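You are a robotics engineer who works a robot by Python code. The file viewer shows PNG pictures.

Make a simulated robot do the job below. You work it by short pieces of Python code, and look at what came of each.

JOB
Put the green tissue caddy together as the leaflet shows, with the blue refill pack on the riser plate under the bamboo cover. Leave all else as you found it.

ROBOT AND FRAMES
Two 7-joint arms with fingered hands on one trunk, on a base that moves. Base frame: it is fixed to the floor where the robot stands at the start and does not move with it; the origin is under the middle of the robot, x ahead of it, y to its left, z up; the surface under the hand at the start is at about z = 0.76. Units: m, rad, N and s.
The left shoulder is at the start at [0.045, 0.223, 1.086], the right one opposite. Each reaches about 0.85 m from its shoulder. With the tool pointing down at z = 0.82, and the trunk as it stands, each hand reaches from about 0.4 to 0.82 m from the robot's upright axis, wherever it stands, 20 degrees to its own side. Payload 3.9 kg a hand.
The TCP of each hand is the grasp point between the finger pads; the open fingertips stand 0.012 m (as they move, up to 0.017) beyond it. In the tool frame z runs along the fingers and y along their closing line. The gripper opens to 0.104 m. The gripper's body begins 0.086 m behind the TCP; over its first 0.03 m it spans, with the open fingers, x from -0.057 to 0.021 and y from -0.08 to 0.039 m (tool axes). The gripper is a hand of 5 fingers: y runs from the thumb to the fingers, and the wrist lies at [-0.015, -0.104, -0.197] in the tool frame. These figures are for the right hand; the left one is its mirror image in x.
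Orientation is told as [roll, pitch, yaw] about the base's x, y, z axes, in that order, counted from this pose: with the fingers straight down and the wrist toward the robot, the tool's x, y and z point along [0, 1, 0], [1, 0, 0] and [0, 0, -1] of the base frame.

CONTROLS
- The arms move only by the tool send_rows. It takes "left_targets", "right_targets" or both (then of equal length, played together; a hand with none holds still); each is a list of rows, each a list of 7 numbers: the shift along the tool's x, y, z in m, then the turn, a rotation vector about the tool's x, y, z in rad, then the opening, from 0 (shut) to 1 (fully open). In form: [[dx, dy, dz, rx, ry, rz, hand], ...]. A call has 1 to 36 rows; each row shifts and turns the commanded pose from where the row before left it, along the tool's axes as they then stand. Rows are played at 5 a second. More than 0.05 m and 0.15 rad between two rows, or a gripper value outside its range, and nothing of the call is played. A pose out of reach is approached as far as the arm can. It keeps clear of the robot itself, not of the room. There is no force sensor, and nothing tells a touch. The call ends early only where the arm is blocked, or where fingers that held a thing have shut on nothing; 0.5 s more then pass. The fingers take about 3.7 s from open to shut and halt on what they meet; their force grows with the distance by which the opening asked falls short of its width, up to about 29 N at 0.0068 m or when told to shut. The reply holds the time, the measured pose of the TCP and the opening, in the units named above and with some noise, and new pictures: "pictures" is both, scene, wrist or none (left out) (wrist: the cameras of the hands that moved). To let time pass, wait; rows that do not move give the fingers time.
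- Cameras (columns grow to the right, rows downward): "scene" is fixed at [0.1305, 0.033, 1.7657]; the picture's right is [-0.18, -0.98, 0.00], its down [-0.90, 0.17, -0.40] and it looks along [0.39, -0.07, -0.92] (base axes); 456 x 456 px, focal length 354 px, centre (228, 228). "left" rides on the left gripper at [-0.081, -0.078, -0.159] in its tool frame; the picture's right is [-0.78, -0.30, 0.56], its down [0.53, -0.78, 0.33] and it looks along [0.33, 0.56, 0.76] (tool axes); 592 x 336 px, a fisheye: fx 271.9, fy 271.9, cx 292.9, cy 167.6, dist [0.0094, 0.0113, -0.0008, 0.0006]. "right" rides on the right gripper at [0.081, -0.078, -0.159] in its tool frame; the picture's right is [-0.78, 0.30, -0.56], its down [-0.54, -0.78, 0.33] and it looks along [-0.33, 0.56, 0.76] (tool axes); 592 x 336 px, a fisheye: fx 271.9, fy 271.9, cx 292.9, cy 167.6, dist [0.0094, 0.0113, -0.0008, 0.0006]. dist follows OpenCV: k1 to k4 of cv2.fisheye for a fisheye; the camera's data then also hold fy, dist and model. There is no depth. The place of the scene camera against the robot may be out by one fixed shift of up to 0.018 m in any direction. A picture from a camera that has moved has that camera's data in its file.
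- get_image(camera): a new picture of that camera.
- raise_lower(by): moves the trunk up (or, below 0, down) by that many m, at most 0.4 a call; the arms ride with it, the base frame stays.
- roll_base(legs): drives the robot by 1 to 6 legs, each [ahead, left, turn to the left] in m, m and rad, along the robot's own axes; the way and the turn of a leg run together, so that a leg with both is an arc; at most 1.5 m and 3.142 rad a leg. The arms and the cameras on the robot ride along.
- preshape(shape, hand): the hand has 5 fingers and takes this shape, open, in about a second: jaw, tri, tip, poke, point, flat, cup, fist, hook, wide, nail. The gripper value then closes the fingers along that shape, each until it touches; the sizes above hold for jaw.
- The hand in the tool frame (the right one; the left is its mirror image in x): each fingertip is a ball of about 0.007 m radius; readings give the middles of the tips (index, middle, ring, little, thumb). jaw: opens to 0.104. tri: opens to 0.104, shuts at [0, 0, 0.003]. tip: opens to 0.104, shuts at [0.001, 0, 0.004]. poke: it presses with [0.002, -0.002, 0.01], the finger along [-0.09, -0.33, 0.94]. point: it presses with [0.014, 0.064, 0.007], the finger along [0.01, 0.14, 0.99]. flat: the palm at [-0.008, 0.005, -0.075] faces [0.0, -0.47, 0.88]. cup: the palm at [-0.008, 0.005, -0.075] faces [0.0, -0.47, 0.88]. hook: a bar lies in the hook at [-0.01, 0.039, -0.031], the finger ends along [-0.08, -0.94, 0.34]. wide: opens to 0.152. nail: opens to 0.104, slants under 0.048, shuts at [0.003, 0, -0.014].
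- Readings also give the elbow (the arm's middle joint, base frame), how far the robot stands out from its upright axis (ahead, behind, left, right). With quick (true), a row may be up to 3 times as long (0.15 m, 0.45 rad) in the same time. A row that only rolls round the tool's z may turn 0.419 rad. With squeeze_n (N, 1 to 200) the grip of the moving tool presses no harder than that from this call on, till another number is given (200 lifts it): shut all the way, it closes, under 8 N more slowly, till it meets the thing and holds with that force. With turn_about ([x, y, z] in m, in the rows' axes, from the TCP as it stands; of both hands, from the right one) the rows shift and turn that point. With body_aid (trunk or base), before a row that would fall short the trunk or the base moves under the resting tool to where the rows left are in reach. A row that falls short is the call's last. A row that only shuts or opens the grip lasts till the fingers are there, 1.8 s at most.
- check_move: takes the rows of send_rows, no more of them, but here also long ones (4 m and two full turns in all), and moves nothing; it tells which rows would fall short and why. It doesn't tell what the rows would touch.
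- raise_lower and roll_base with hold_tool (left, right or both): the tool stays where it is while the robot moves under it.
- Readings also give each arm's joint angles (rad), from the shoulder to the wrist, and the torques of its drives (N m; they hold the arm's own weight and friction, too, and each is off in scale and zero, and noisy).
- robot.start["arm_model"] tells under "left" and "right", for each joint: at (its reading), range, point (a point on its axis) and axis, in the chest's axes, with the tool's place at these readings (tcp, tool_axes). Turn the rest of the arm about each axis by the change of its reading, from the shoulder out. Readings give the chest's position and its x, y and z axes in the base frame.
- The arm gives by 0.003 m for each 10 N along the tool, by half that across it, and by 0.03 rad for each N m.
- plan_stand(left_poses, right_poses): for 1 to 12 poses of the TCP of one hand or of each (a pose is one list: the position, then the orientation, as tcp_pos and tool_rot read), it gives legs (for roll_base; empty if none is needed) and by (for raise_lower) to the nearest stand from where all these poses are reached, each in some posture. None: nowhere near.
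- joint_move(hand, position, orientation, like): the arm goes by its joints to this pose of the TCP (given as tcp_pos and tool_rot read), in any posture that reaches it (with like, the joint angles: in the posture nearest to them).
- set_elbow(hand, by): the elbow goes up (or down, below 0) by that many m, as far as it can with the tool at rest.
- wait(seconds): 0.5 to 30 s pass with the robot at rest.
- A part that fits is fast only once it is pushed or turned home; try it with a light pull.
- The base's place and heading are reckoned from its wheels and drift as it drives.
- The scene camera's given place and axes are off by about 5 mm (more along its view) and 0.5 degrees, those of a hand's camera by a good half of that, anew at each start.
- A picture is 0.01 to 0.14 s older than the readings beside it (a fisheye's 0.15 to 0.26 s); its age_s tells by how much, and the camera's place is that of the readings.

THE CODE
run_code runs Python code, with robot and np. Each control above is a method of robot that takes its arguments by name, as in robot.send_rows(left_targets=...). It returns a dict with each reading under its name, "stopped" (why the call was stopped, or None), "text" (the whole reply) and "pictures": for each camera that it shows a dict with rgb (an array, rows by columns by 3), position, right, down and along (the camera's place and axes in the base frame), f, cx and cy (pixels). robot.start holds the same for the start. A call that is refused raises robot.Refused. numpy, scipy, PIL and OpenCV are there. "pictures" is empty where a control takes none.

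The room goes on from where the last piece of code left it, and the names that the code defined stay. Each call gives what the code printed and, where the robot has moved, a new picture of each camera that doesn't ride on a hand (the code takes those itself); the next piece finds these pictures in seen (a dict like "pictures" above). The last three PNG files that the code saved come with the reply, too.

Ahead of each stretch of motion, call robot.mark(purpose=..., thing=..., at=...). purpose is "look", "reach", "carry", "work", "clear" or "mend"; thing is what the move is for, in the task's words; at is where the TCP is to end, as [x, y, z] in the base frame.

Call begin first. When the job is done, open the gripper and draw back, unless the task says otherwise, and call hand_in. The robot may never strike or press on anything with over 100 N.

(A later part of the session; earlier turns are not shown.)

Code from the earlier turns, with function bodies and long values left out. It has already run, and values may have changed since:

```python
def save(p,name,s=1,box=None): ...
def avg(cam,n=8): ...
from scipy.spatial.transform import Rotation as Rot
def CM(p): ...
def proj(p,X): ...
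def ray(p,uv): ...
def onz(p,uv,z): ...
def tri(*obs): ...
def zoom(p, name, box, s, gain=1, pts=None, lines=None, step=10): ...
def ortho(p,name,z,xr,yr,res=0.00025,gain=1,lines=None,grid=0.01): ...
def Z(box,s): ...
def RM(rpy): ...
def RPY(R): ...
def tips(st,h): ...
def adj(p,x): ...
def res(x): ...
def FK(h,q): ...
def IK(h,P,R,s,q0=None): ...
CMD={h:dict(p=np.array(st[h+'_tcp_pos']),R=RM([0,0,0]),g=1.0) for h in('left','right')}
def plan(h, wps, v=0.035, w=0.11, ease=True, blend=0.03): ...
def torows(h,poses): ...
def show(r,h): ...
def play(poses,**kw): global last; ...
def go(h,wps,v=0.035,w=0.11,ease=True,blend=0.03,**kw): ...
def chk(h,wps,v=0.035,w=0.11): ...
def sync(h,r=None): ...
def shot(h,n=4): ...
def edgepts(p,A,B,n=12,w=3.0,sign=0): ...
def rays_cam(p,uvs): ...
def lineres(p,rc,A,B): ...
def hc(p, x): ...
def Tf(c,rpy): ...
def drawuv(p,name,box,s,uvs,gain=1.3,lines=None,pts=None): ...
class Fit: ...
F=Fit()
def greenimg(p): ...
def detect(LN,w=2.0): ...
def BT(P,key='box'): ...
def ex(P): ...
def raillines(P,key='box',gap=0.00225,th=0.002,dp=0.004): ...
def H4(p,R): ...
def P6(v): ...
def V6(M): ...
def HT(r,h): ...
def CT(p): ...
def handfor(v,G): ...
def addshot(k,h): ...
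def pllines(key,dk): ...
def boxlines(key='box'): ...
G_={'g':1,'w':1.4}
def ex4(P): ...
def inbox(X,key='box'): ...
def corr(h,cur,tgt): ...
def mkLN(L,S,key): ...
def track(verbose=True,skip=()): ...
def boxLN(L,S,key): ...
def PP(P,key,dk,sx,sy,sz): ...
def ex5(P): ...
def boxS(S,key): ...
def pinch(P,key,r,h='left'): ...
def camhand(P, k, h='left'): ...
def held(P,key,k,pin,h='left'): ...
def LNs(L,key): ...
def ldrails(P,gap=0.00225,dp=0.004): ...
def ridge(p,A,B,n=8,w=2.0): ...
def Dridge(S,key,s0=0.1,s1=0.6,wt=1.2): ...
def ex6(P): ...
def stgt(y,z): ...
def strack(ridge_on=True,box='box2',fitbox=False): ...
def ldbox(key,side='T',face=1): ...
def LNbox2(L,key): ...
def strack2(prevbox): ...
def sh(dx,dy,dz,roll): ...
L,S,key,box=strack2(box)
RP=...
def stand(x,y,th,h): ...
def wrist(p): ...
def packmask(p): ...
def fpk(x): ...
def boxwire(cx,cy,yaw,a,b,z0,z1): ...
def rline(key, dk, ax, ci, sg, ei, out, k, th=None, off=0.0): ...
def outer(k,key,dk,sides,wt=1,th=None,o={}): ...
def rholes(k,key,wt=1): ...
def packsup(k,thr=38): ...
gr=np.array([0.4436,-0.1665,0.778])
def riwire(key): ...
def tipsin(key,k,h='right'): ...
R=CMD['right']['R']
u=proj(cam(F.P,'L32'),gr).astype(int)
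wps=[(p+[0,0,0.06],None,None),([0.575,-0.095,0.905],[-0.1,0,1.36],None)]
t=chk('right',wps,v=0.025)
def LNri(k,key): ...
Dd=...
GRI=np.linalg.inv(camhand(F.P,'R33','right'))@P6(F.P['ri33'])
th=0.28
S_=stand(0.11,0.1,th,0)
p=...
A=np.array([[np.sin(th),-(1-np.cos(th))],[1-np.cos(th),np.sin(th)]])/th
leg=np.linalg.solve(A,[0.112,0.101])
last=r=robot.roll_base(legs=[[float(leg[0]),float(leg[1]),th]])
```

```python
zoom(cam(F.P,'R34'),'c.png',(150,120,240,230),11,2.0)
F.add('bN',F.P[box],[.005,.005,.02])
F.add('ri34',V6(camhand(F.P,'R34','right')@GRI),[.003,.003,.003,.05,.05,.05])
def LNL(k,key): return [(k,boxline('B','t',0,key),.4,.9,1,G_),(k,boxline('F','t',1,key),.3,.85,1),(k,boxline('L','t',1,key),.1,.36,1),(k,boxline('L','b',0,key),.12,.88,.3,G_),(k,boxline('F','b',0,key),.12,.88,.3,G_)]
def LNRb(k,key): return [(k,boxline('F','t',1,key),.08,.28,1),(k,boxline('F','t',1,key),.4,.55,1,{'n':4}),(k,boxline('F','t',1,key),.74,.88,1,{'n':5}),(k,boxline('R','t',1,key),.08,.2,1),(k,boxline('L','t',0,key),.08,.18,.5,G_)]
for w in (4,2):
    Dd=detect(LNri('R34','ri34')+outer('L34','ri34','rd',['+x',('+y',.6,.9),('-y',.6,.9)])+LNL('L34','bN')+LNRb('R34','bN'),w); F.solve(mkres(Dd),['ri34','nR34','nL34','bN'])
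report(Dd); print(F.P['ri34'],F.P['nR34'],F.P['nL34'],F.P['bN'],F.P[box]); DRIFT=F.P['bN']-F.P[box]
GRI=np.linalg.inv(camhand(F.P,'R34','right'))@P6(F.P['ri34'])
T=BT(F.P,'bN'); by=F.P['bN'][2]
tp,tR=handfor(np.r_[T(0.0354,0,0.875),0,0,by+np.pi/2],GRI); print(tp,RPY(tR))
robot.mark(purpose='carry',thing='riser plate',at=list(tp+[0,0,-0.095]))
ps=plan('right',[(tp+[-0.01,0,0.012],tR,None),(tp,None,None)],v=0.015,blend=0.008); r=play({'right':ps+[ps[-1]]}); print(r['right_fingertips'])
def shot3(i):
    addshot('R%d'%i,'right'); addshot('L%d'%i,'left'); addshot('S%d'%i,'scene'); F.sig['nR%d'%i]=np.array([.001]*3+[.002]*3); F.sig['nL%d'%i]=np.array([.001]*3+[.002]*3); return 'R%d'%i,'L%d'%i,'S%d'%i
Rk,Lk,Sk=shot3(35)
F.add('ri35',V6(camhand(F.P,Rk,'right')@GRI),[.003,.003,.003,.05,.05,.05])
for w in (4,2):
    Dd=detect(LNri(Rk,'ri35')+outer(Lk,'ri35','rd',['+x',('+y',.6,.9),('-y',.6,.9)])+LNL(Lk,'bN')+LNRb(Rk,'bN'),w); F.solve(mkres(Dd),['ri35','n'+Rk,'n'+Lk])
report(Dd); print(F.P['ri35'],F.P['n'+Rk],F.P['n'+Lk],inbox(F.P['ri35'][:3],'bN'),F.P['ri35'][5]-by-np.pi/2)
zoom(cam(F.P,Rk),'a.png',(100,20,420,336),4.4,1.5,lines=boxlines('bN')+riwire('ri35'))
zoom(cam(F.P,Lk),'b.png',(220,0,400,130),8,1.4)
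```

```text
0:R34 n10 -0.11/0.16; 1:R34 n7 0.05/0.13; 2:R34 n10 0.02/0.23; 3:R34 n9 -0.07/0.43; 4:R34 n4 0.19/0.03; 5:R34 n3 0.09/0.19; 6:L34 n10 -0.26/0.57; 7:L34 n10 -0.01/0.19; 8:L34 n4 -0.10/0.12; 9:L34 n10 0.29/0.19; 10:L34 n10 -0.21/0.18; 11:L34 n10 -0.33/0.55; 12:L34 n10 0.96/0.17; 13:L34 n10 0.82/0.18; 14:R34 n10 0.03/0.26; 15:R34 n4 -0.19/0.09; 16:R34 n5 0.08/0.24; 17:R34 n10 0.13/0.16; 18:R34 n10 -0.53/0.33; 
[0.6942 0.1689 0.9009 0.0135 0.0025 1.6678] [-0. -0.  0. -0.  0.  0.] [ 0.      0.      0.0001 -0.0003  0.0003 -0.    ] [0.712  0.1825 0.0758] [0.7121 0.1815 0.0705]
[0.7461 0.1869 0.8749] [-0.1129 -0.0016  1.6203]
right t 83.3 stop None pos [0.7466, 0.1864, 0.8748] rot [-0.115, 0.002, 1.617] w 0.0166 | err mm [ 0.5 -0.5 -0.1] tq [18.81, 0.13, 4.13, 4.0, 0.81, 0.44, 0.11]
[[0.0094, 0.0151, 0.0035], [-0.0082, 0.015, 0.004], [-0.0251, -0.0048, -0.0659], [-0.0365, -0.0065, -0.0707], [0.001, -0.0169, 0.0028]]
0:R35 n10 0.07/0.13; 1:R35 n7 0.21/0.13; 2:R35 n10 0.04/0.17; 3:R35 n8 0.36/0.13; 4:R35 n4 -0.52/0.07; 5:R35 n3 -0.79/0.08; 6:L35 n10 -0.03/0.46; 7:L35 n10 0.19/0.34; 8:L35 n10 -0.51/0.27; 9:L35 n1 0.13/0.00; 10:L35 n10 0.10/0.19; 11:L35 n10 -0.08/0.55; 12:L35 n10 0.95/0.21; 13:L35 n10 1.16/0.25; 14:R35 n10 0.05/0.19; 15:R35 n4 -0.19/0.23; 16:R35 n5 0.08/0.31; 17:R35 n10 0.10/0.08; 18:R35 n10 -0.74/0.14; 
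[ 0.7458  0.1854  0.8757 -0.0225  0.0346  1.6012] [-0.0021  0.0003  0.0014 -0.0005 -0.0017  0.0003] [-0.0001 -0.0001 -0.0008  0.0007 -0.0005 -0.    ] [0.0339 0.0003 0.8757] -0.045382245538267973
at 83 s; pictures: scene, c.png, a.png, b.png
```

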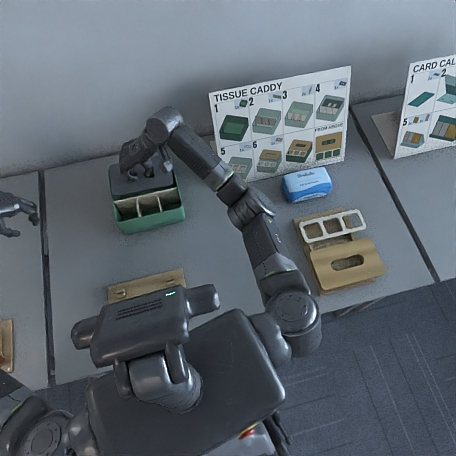

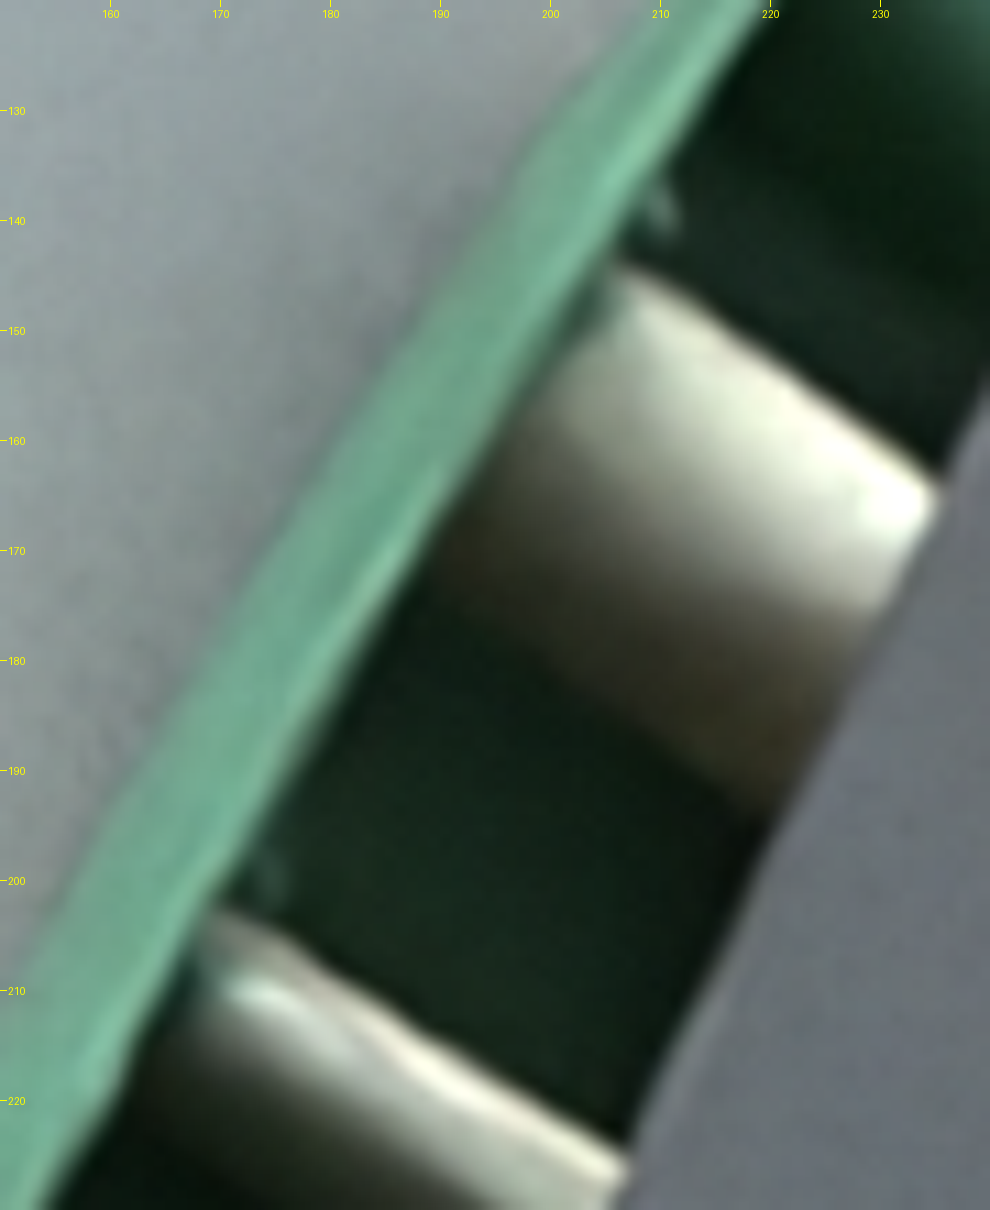

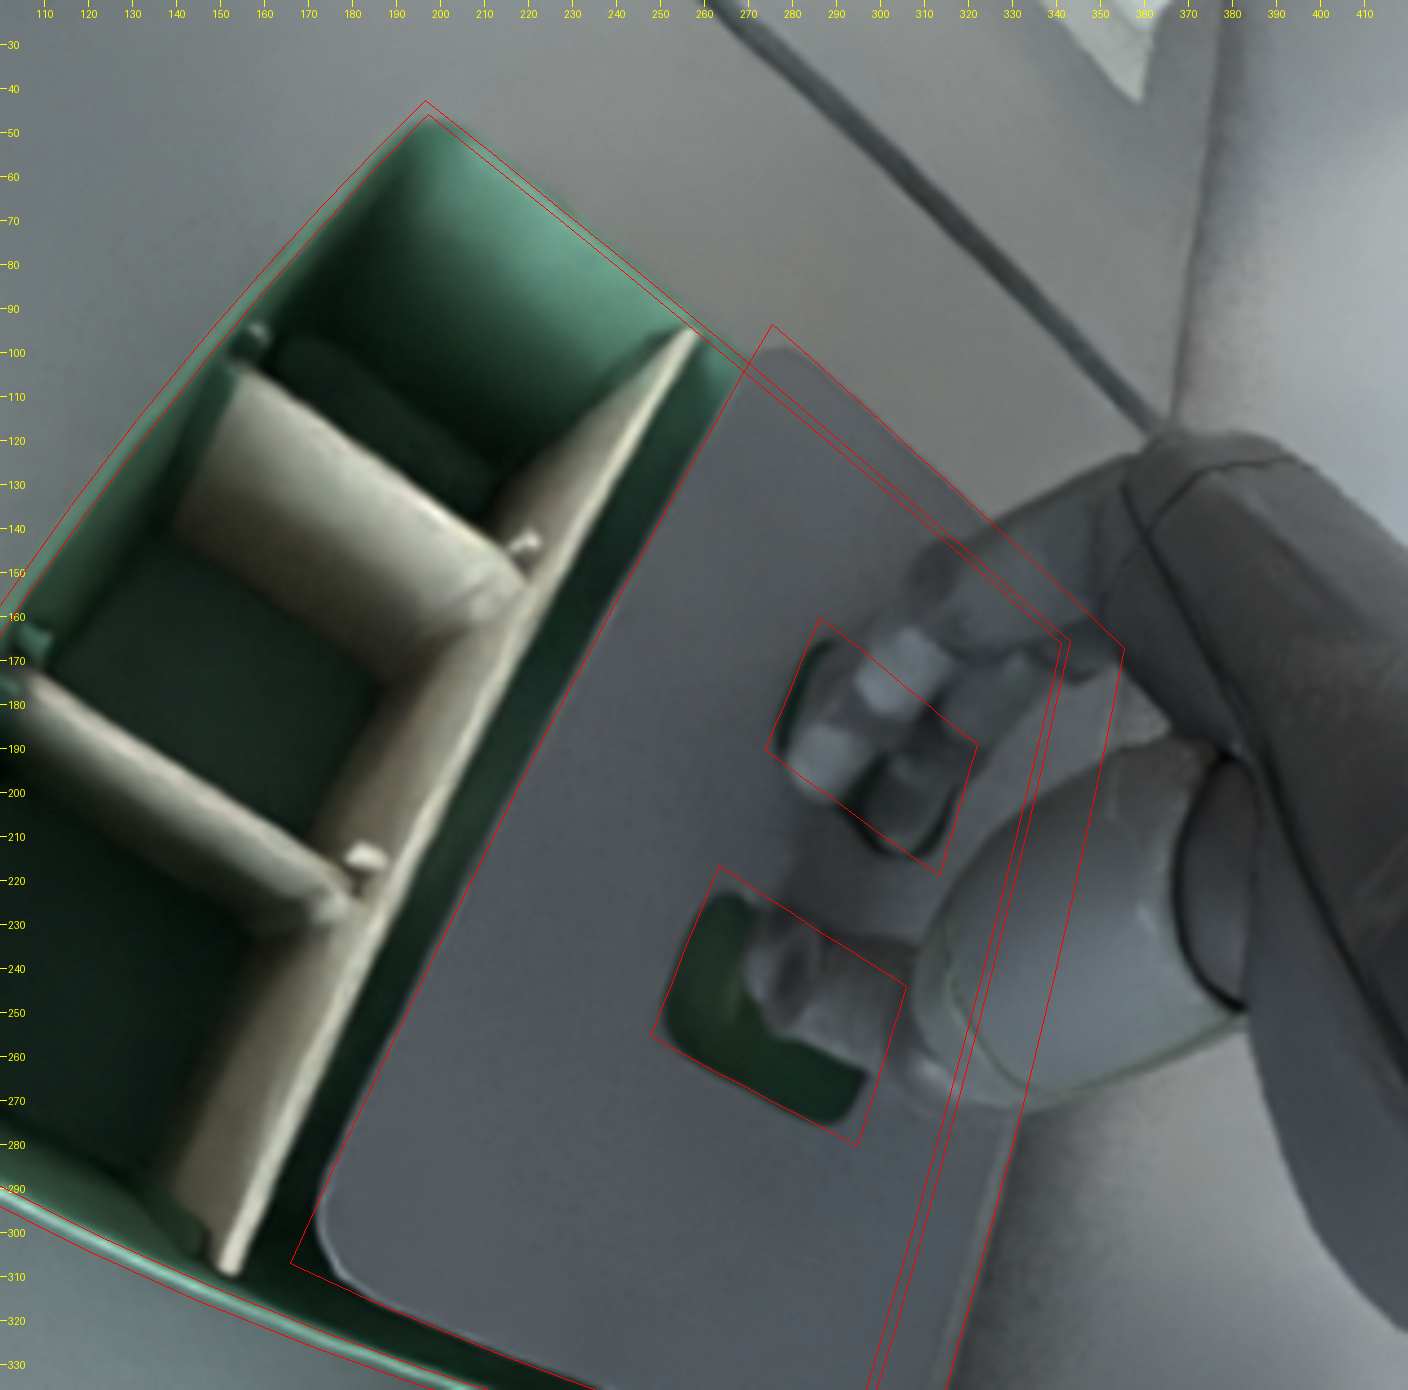

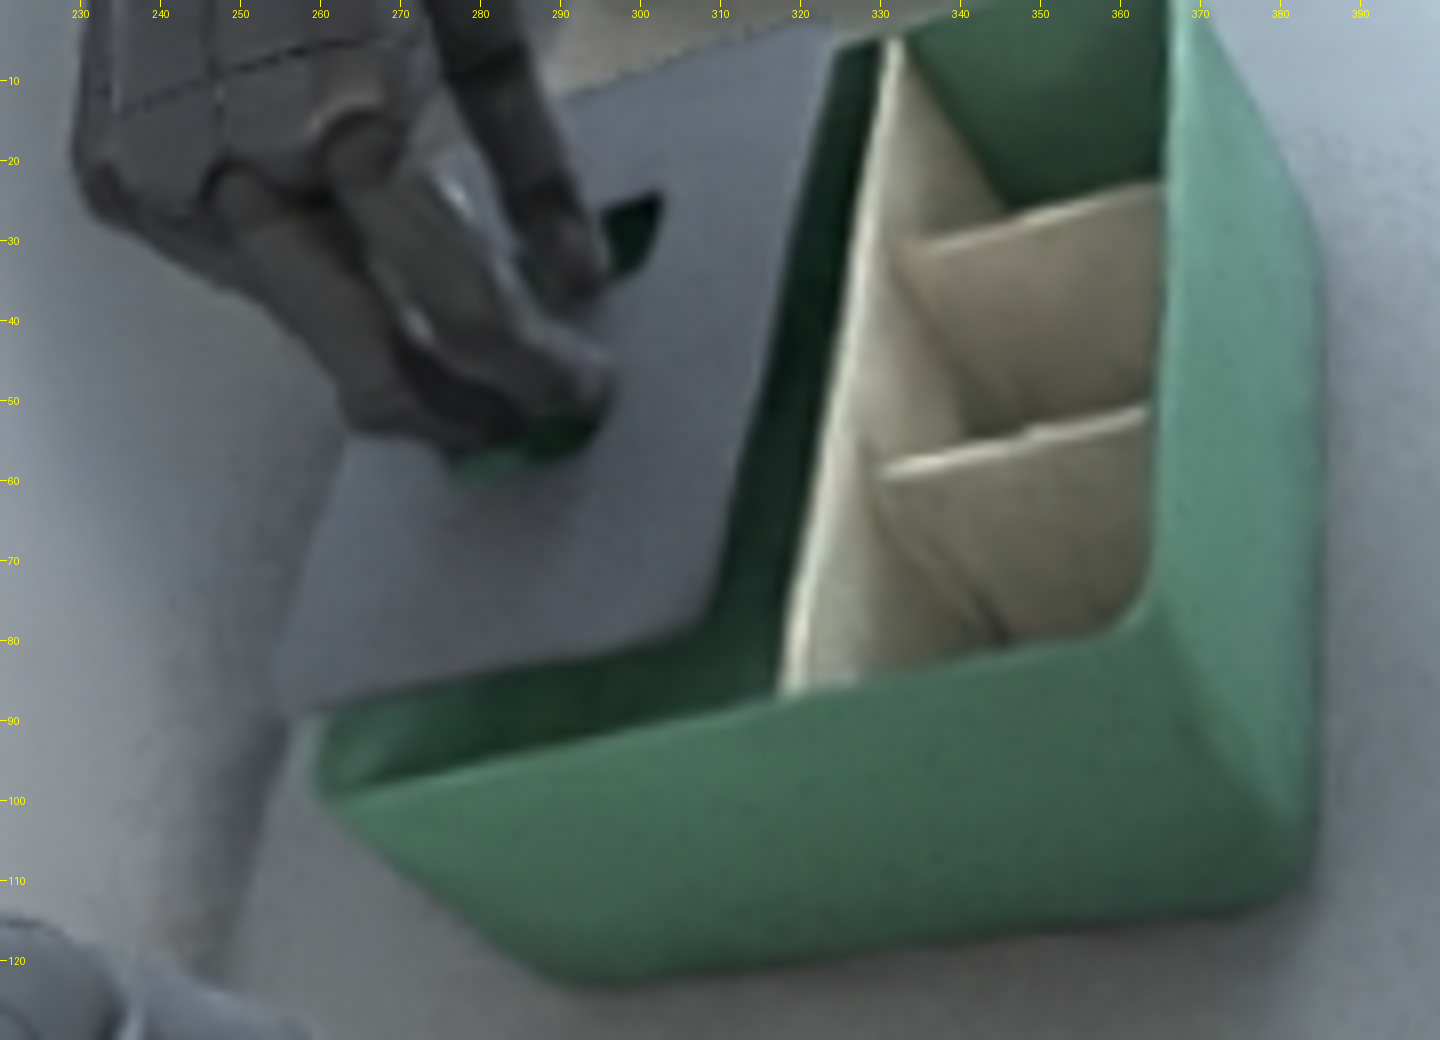

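```python
def LNL(k,key): return [(k,boxline('F','t',1,key),.3,.85,1),(k,boxline('L','t',1,key),.1,.34,1,{'n':5}),(k,boxline('L','t',1,key),.45,.85,1,{'n':5}),(k,ldbox(key),.1,.9,1)]
def ritrack(i,prev):
    Rk,Lk,Sk=shot3(i); key='ri%d'%i
    F.add(key,V6(camhand(F.P,Rk,'right')@np.linalg.inv(camhand(F.P,'R%d'%prev,'right'))@P6(F.P['ri%d'%prev])),[.003,.003,.002,.03,.03,.05])
    for w in (4,2):
        Dd=detect(LNri(Rk,key)+outer(Lk,key,'rd',['+x',('+y',.2,.9)],o={'w':.7})+LNL(Lk,'bN')+LNRb(Rk,'bN')+[(Rk,ldbox('bN'),.05,.9,1,{'w':.6})],w); F.solve(mkres(Dd),[key,'n'+Rk,'n'+Lk,'ldoff'])
    report(Dd); print(F.P[key],F.P['n'+Rk],F.P['ldoff'],inbox(F.P[key][:3],'bN'),F.P[key][5]-by-np.pi/2)
    zoom(cam(F.P,Rk),'a.png',(100,20,420,336),4.4,1.5,lines=boxlines('bN')+riwire(key)); zoom(cam(F.P,Lk),'b.png',(220,0,400,130),8,1.4); return key
def rtgt(z): return np.r_[T(0.0356,0,z),0,0,by+np.pi/2-0.008]
a1=corr('right',F.P['ri35'],rtgt(0.868)); a2=corr('right',F.P['ri35'],rtgt(0.860))
r=play({'right':[(*a1,0.),(*a2,0.),(*a2,0.)]}); print(r['right_fingertips'])
key=ritrack(36,35)
```

```text
right t 84.1 stop None pos [0.7477, 0.1862, 0.8576] rot [-0.09, -0.032, 1.659] w 0.0163 | err mm [ 0.  -0.6 -1.7] tq [18.75, -0.1, 4.01, 4.34, 0.87, 0.44, 0.13]
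[[0.0089, 0.0138, 0.0044], [-0.0082, 0.015, 0.004], [-0.0251, -0.0048, -0.0659], [-0.0365, -0.0065, -0.0707], [-0.0003, -0.0167, 0.0021]]
0:R36 n10 0.08/0.25; 1:R36 n6 -0.21/0.03; 2:R36 n10 0.15/0.16; 3:R36 n8 -0.08/0.12; 4:R36 n4 0.20/0.08; 5:R36 n3 0.25/0.13; 6:L36 n10 0.11/0.23; 7:L36 n10 -0.63/0.27; 8:L36 n10 -0.02/0.20; 9:L36 n5 0.01/0.59; 10:L36 n5 -0.05/0.18; 11:L36 n10 0.70/0.16; 12:R36 n10 0.13/0.27; 13:R36 n4 -0.02/0.21; 14:R36 n5 -0.08/0.26; 15:R36 n9 0.29/1.06; 16:R36 n10 -0.07/0.08; 17:R36 n10 -0.32/0.21; 
[ 0.7479  0.1856  0.8599  0.0107 -0.0122  1.6835] [-0.0002 -0.0008  0.001  -0.0003  0.0002  0.0006] [-0.0233  0.     -0.0015] [0.0361 0.0003 0.8599] 0.036953086749207165
at 84 s; pictures: scene, a.png, b.png
```

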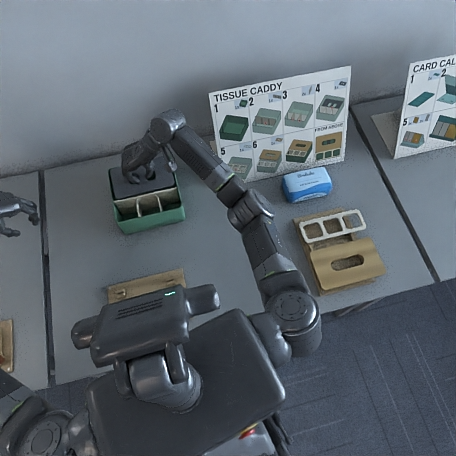

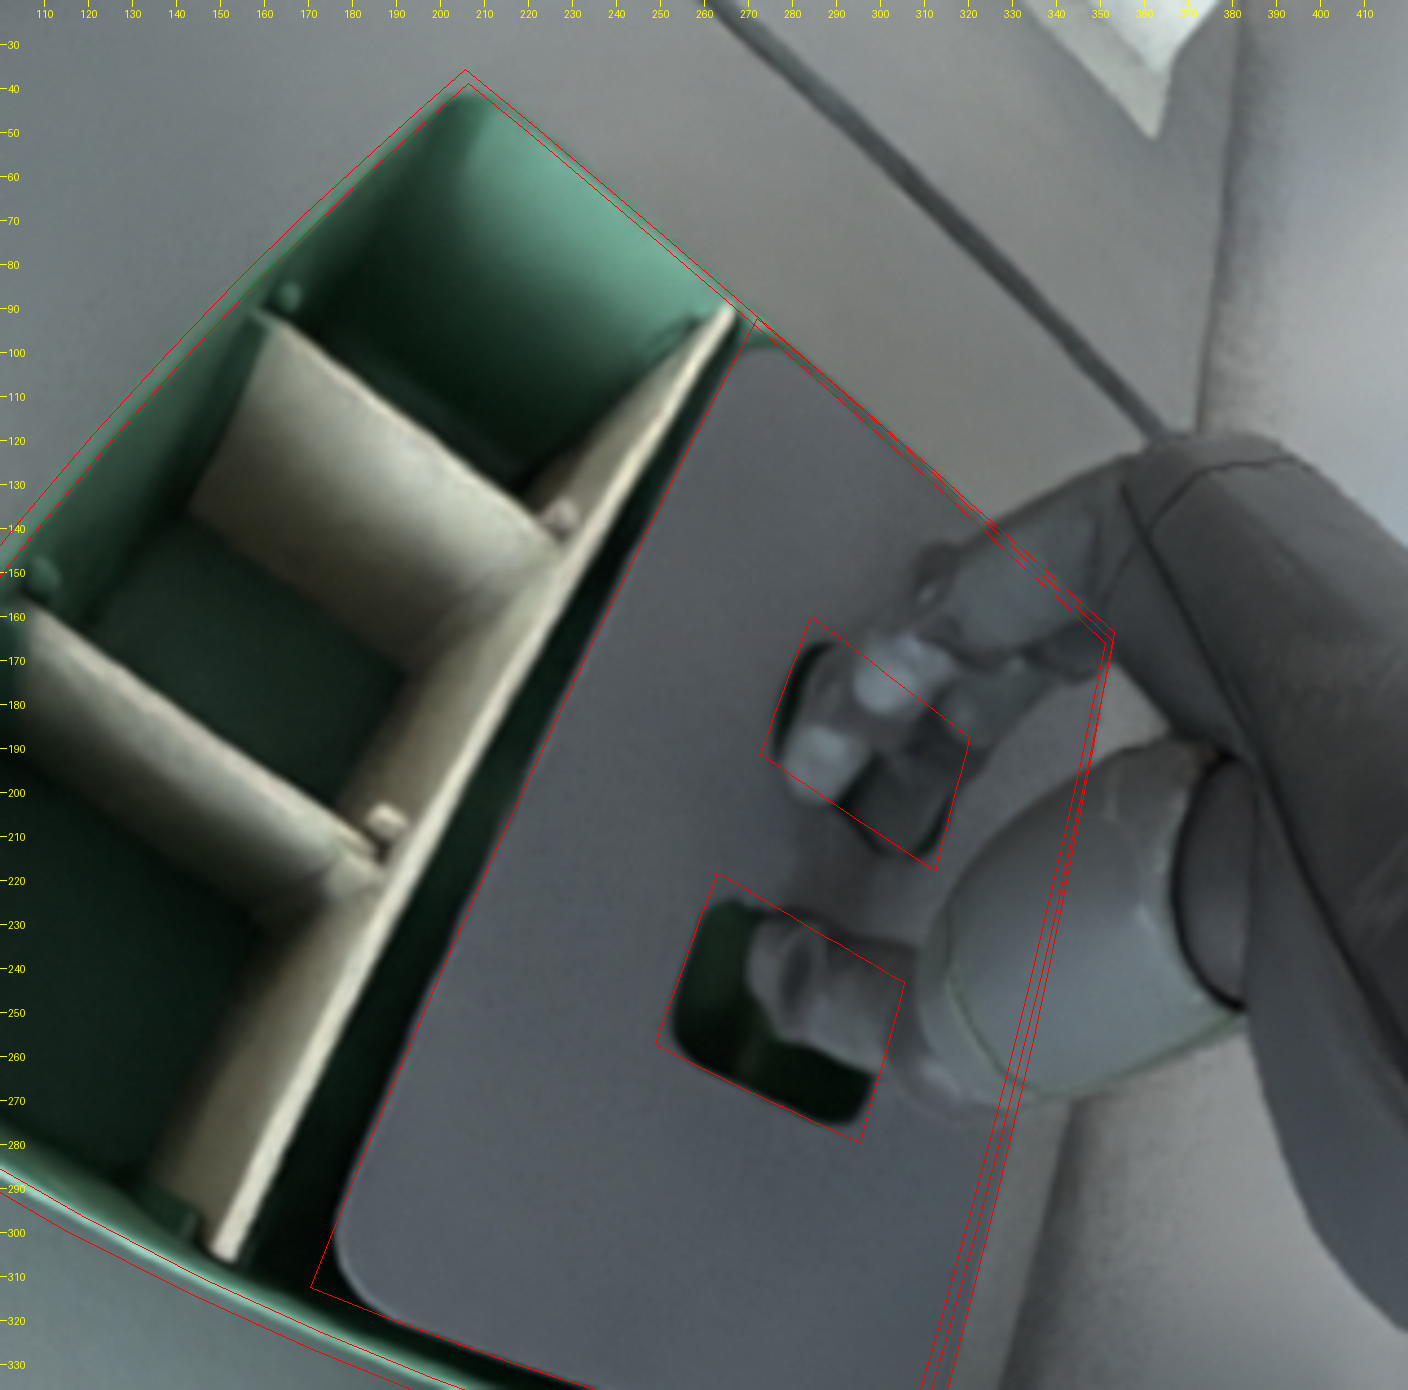

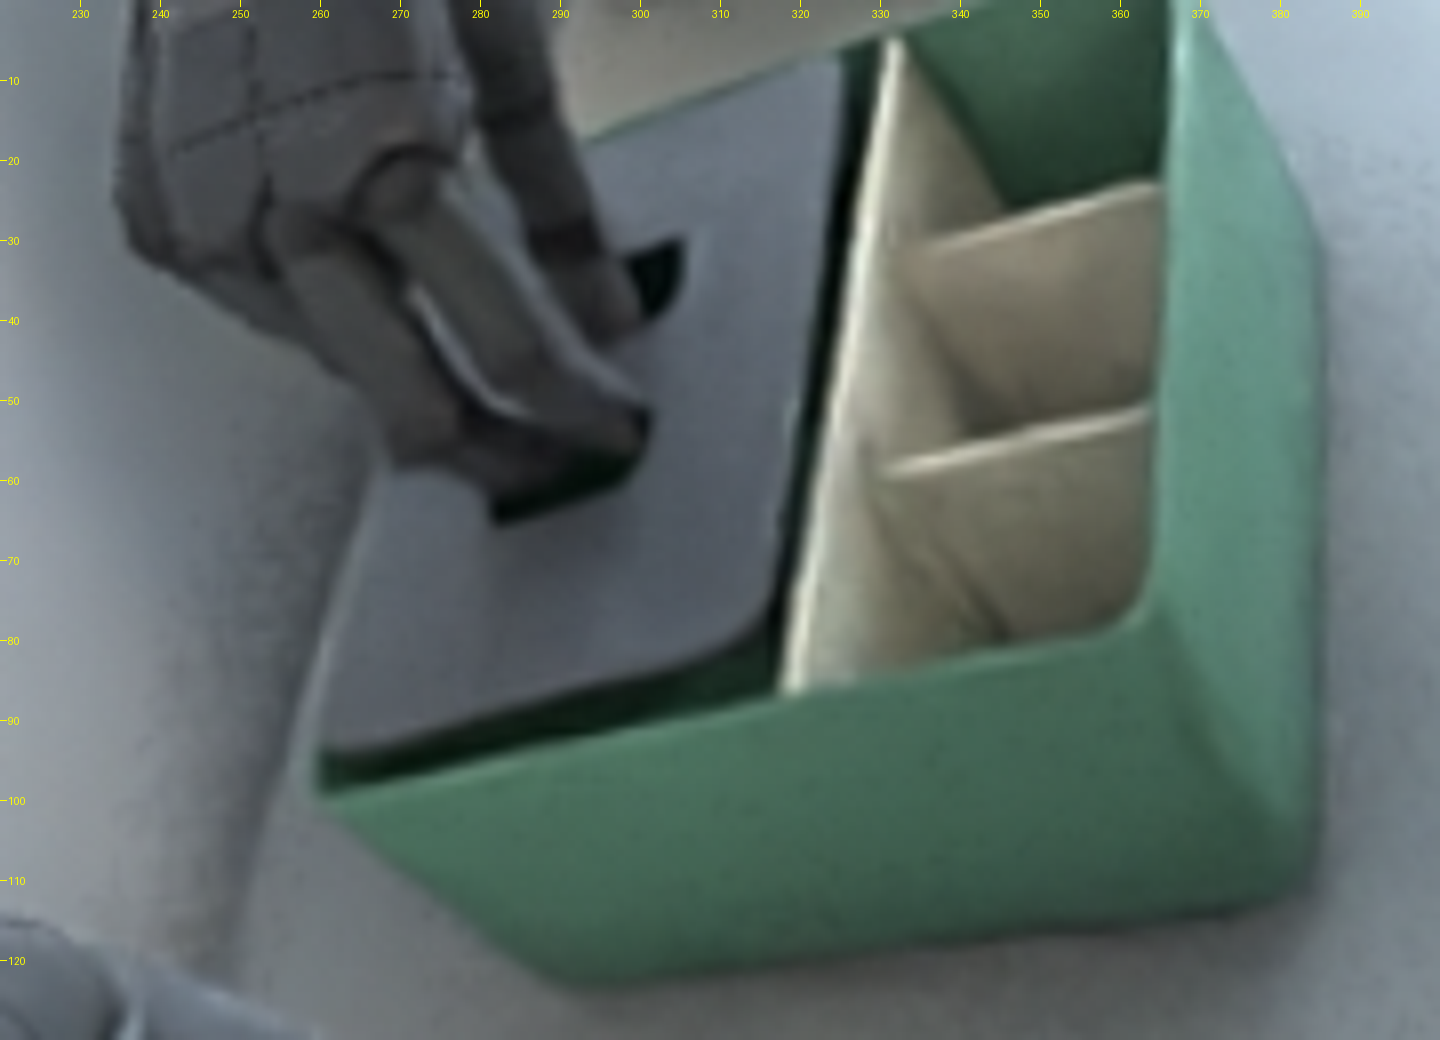

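```python
cL=cam(F.P,'L36')
def ony(c,uv,yb):
    o=inbox(c['position'],'bN'); d=Rot.from_euler('z',-by).apply(ray(c,uv)); return o+d*(yb-o[1])/d[1]
zz=Z((220,0),8)
for q in ((112,190),(135,250),(250,330),(355,390),(385,465),(455,180),(540,20)): print(q,ony(cL,zz(*q),0.02),ony(cL,zz(*q),0.0),ony(cL,zz(*q),-0.03))
def rtgt(z): return np.r_[T(0.0353,0,z),-0.005,-0.015,by+np.pi/2+0.017]
cur=F.P['ri36']; ps=[(*corr('right',cur,rtgt(z)),0.) for z in (0.8595,0.856,0.850,0.842,0.834,0.834)]
r=play({'right':ps}); print(r['right_fingertips'])
shot3(37); zoom(cam(F.P,'R37'),'a.png',(100,0,420,336),4,1.6,lines=boxlines('bN')); zoom(cam(F.P,'L37'),'b.png',(220,0,400,130),8,1.4)
```

```text
(112, 190) [0.0748 0.02   0.9609] [0.0938 0.     0.9501] [ 0.1223 -0.03    0.934 ]
(135, 250) [0.0827 0.02   0.946 ] [0.1022 0.     0.9343] [ 0.1315 -0.03    0.9167]
(250, 330) [0.0774 0.02   0.9164] [0.0967 0.     0.9027] [ 0.1255 -0.03    0.8821]
(355, 390) [0.0694 0.02   0.8916] [0.088  0.     0.8762] [ 0.116  -0.03    0.8531]
(385, 465) [0.0792 0.02   0.869 ] [0.0986 0.     0.8521] [ 0.1276 -0.03    0.8268]
(455, 180) [0.0134 0.02   0.9305] [0.0283 0.     0.9177] [ 0.0507 -0.03    0.8986]
(540, 20) [-0.023   0.02    0.9548] [-0.0106  0.      0.9437] [ 0.0081 -0.03    0.927 ]
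right t 85.6 stop None pos [0.7468, 0.1855, 0.834] rot [-0.107, -0.038, 1.639] w 0.0163 | err mm [-0.2 -0.9  0.7] tq [17.86, 0.55, 4.01, 4.49, 0.95, 0.48, 0.12]
[[0.0089, 0.0138, 0.0044], [-0.0082, 0.015, 0.004], [-0.0251, -0.0048, -0.0659], [-0.0365, -0.0065, -0.0707], [0.001, -0.0167, 0.0039]]
at 86 s; pictures: scene, a.png, b.png
```

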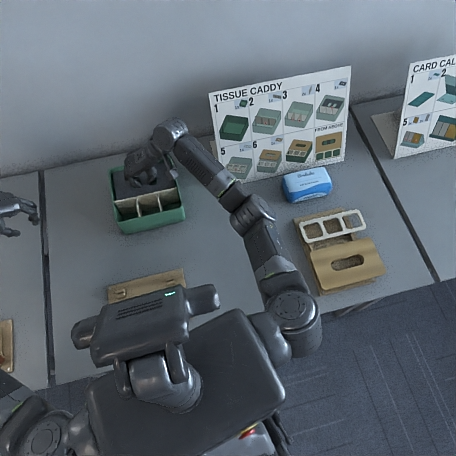

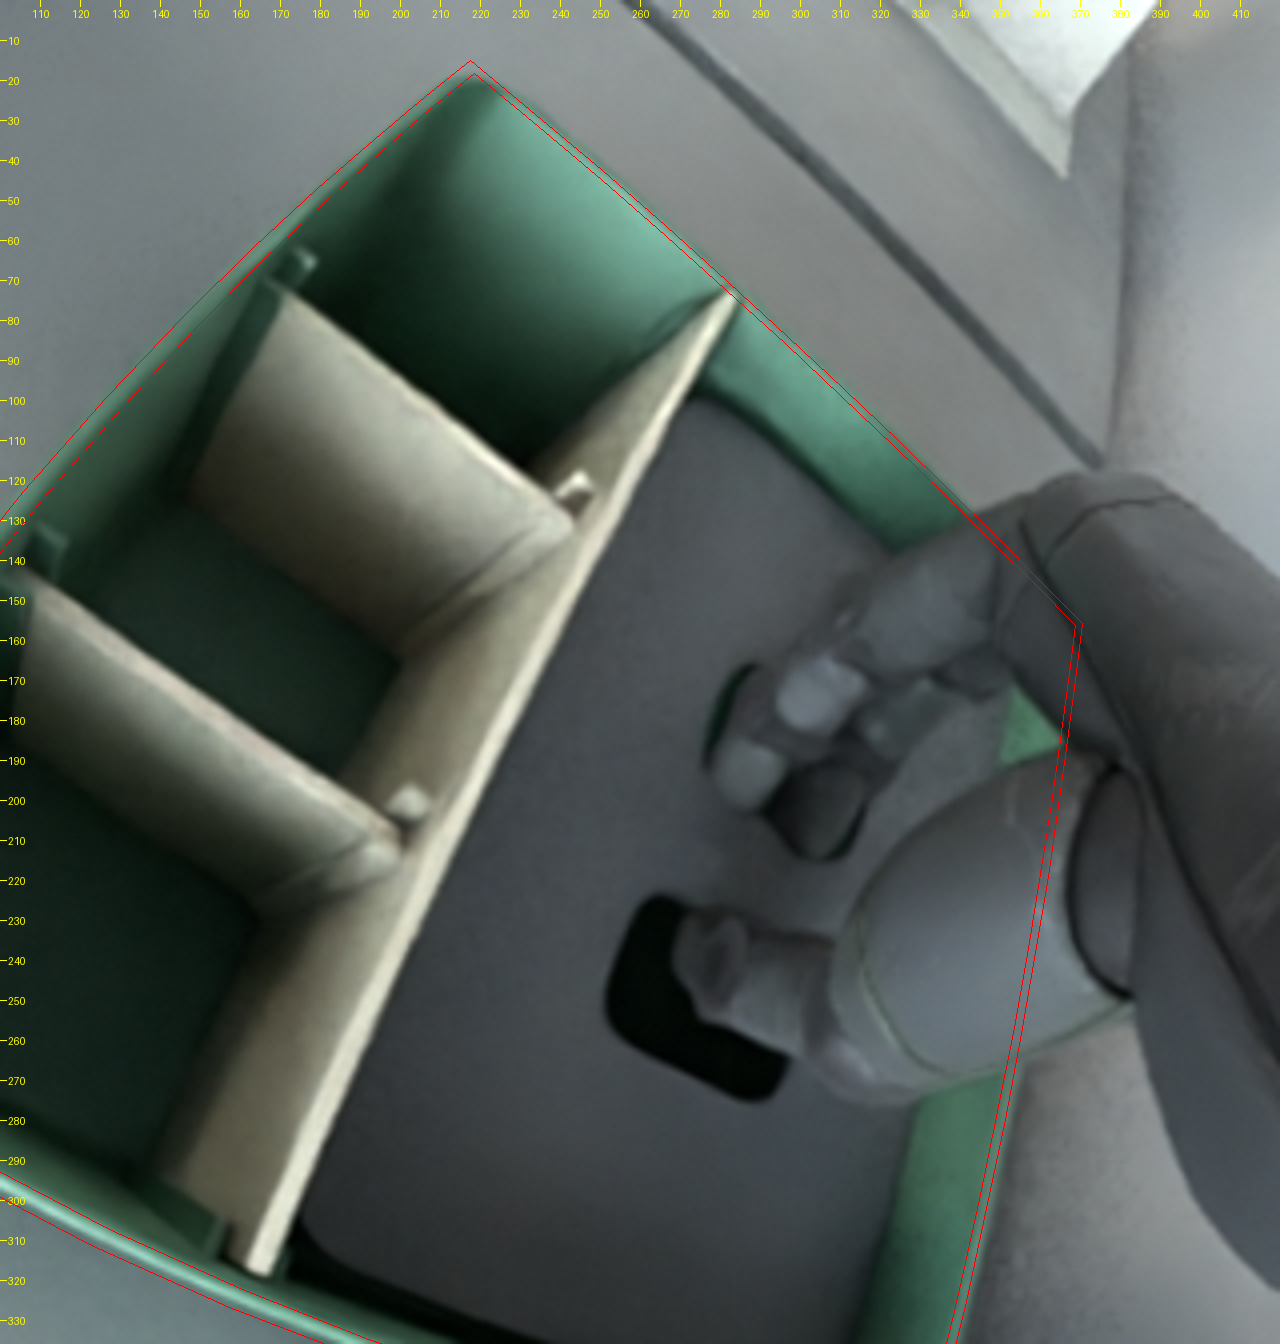

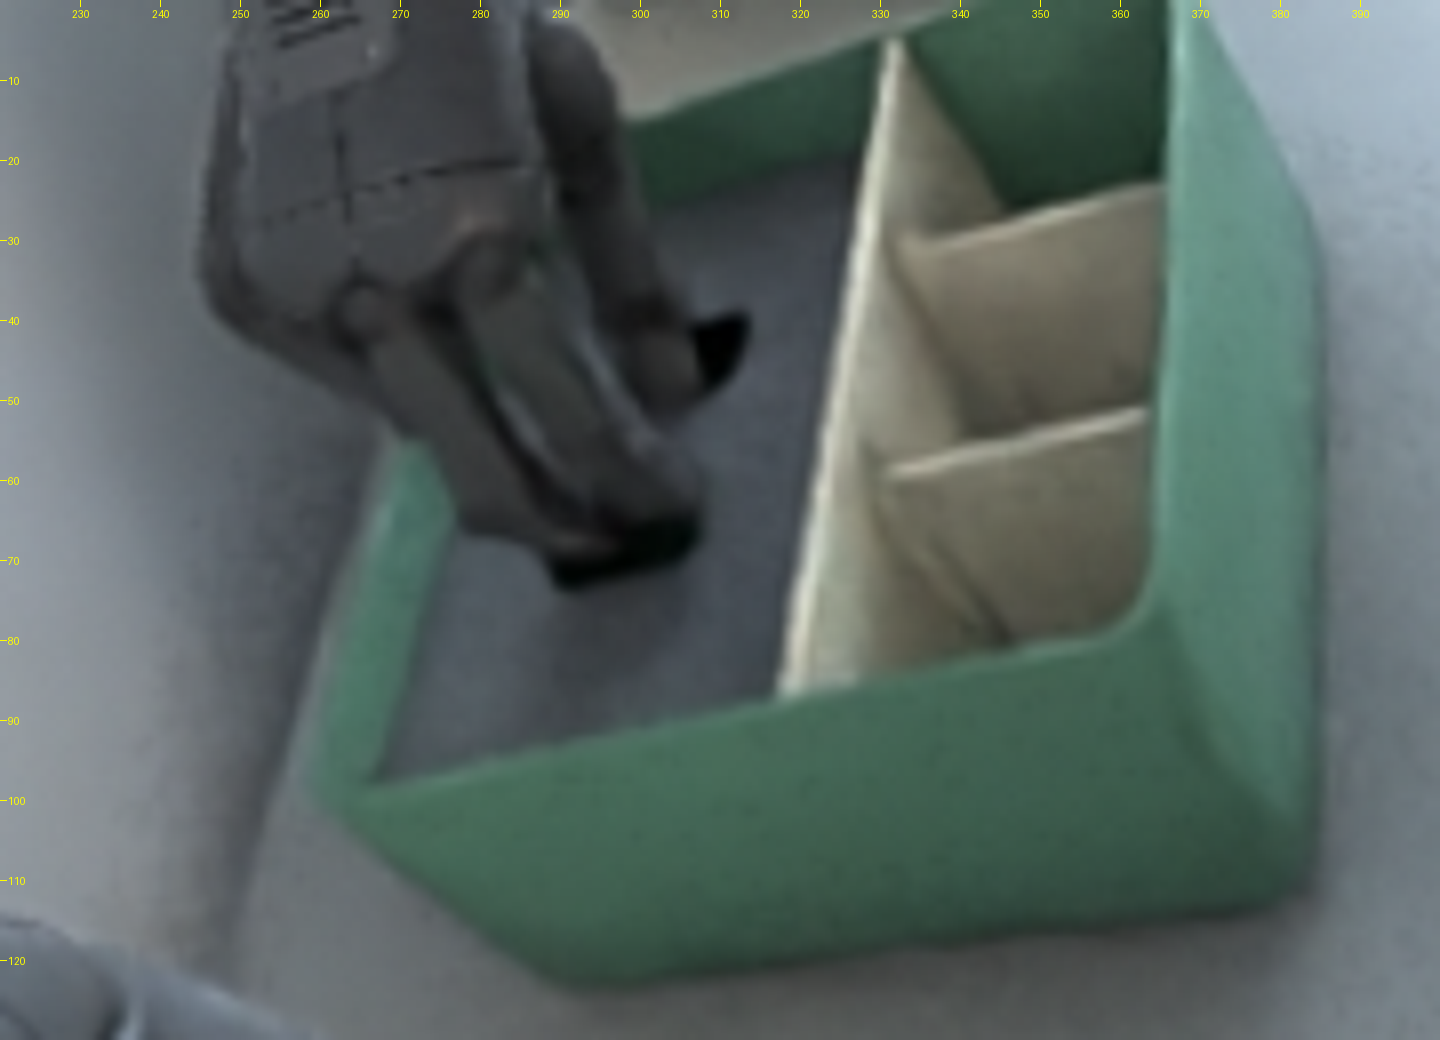

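```python
tp=CMD['right']['p'].copy(); tp[2]=0.779
robot.mark(purpose='carry',thing='riser plate',at=list(tp))
ps=plan('right',[(tp,None,None)],v=0.01); r=play({'right':ps+[ps[-1]]}); print(r['right_fingertips'])
shot3(38); F.add('ri38',np.r_[T(0.0353,0,0.7808),0,0,by+np.pi/2],0.01)
zoom(cam(F.P,'R38'),'a.png',(130,0,450,336),4,1.8,lines=boxlines('bN')+riwire('ri38')); zoom(cam(F.P,'L38'),'b.png',(220,0,400,130),8,1.6,lines=riwire('ri38'))
```

```text
right t 87.4 stop None pos [0.7463, 0.187, 0.7819] rot [-0.109, -0.039, 1.639] w 0.0163 | err mm [-0.7  0.6  2.9] tq [15.4, 0.26, 3.02, 4.36, 0.63, 0.2, 0.14]
[[0.0089, 0.0138, 0.0044], [-0.0082, 0.015, 0.004], [-0.0251, -0.0048, -0.0659], [-0.0365, -0.0065, -0.0707], [0.0004, -0.0177, 0.0027]]
at 87 s; pictures: scene, a.png, b.png
```

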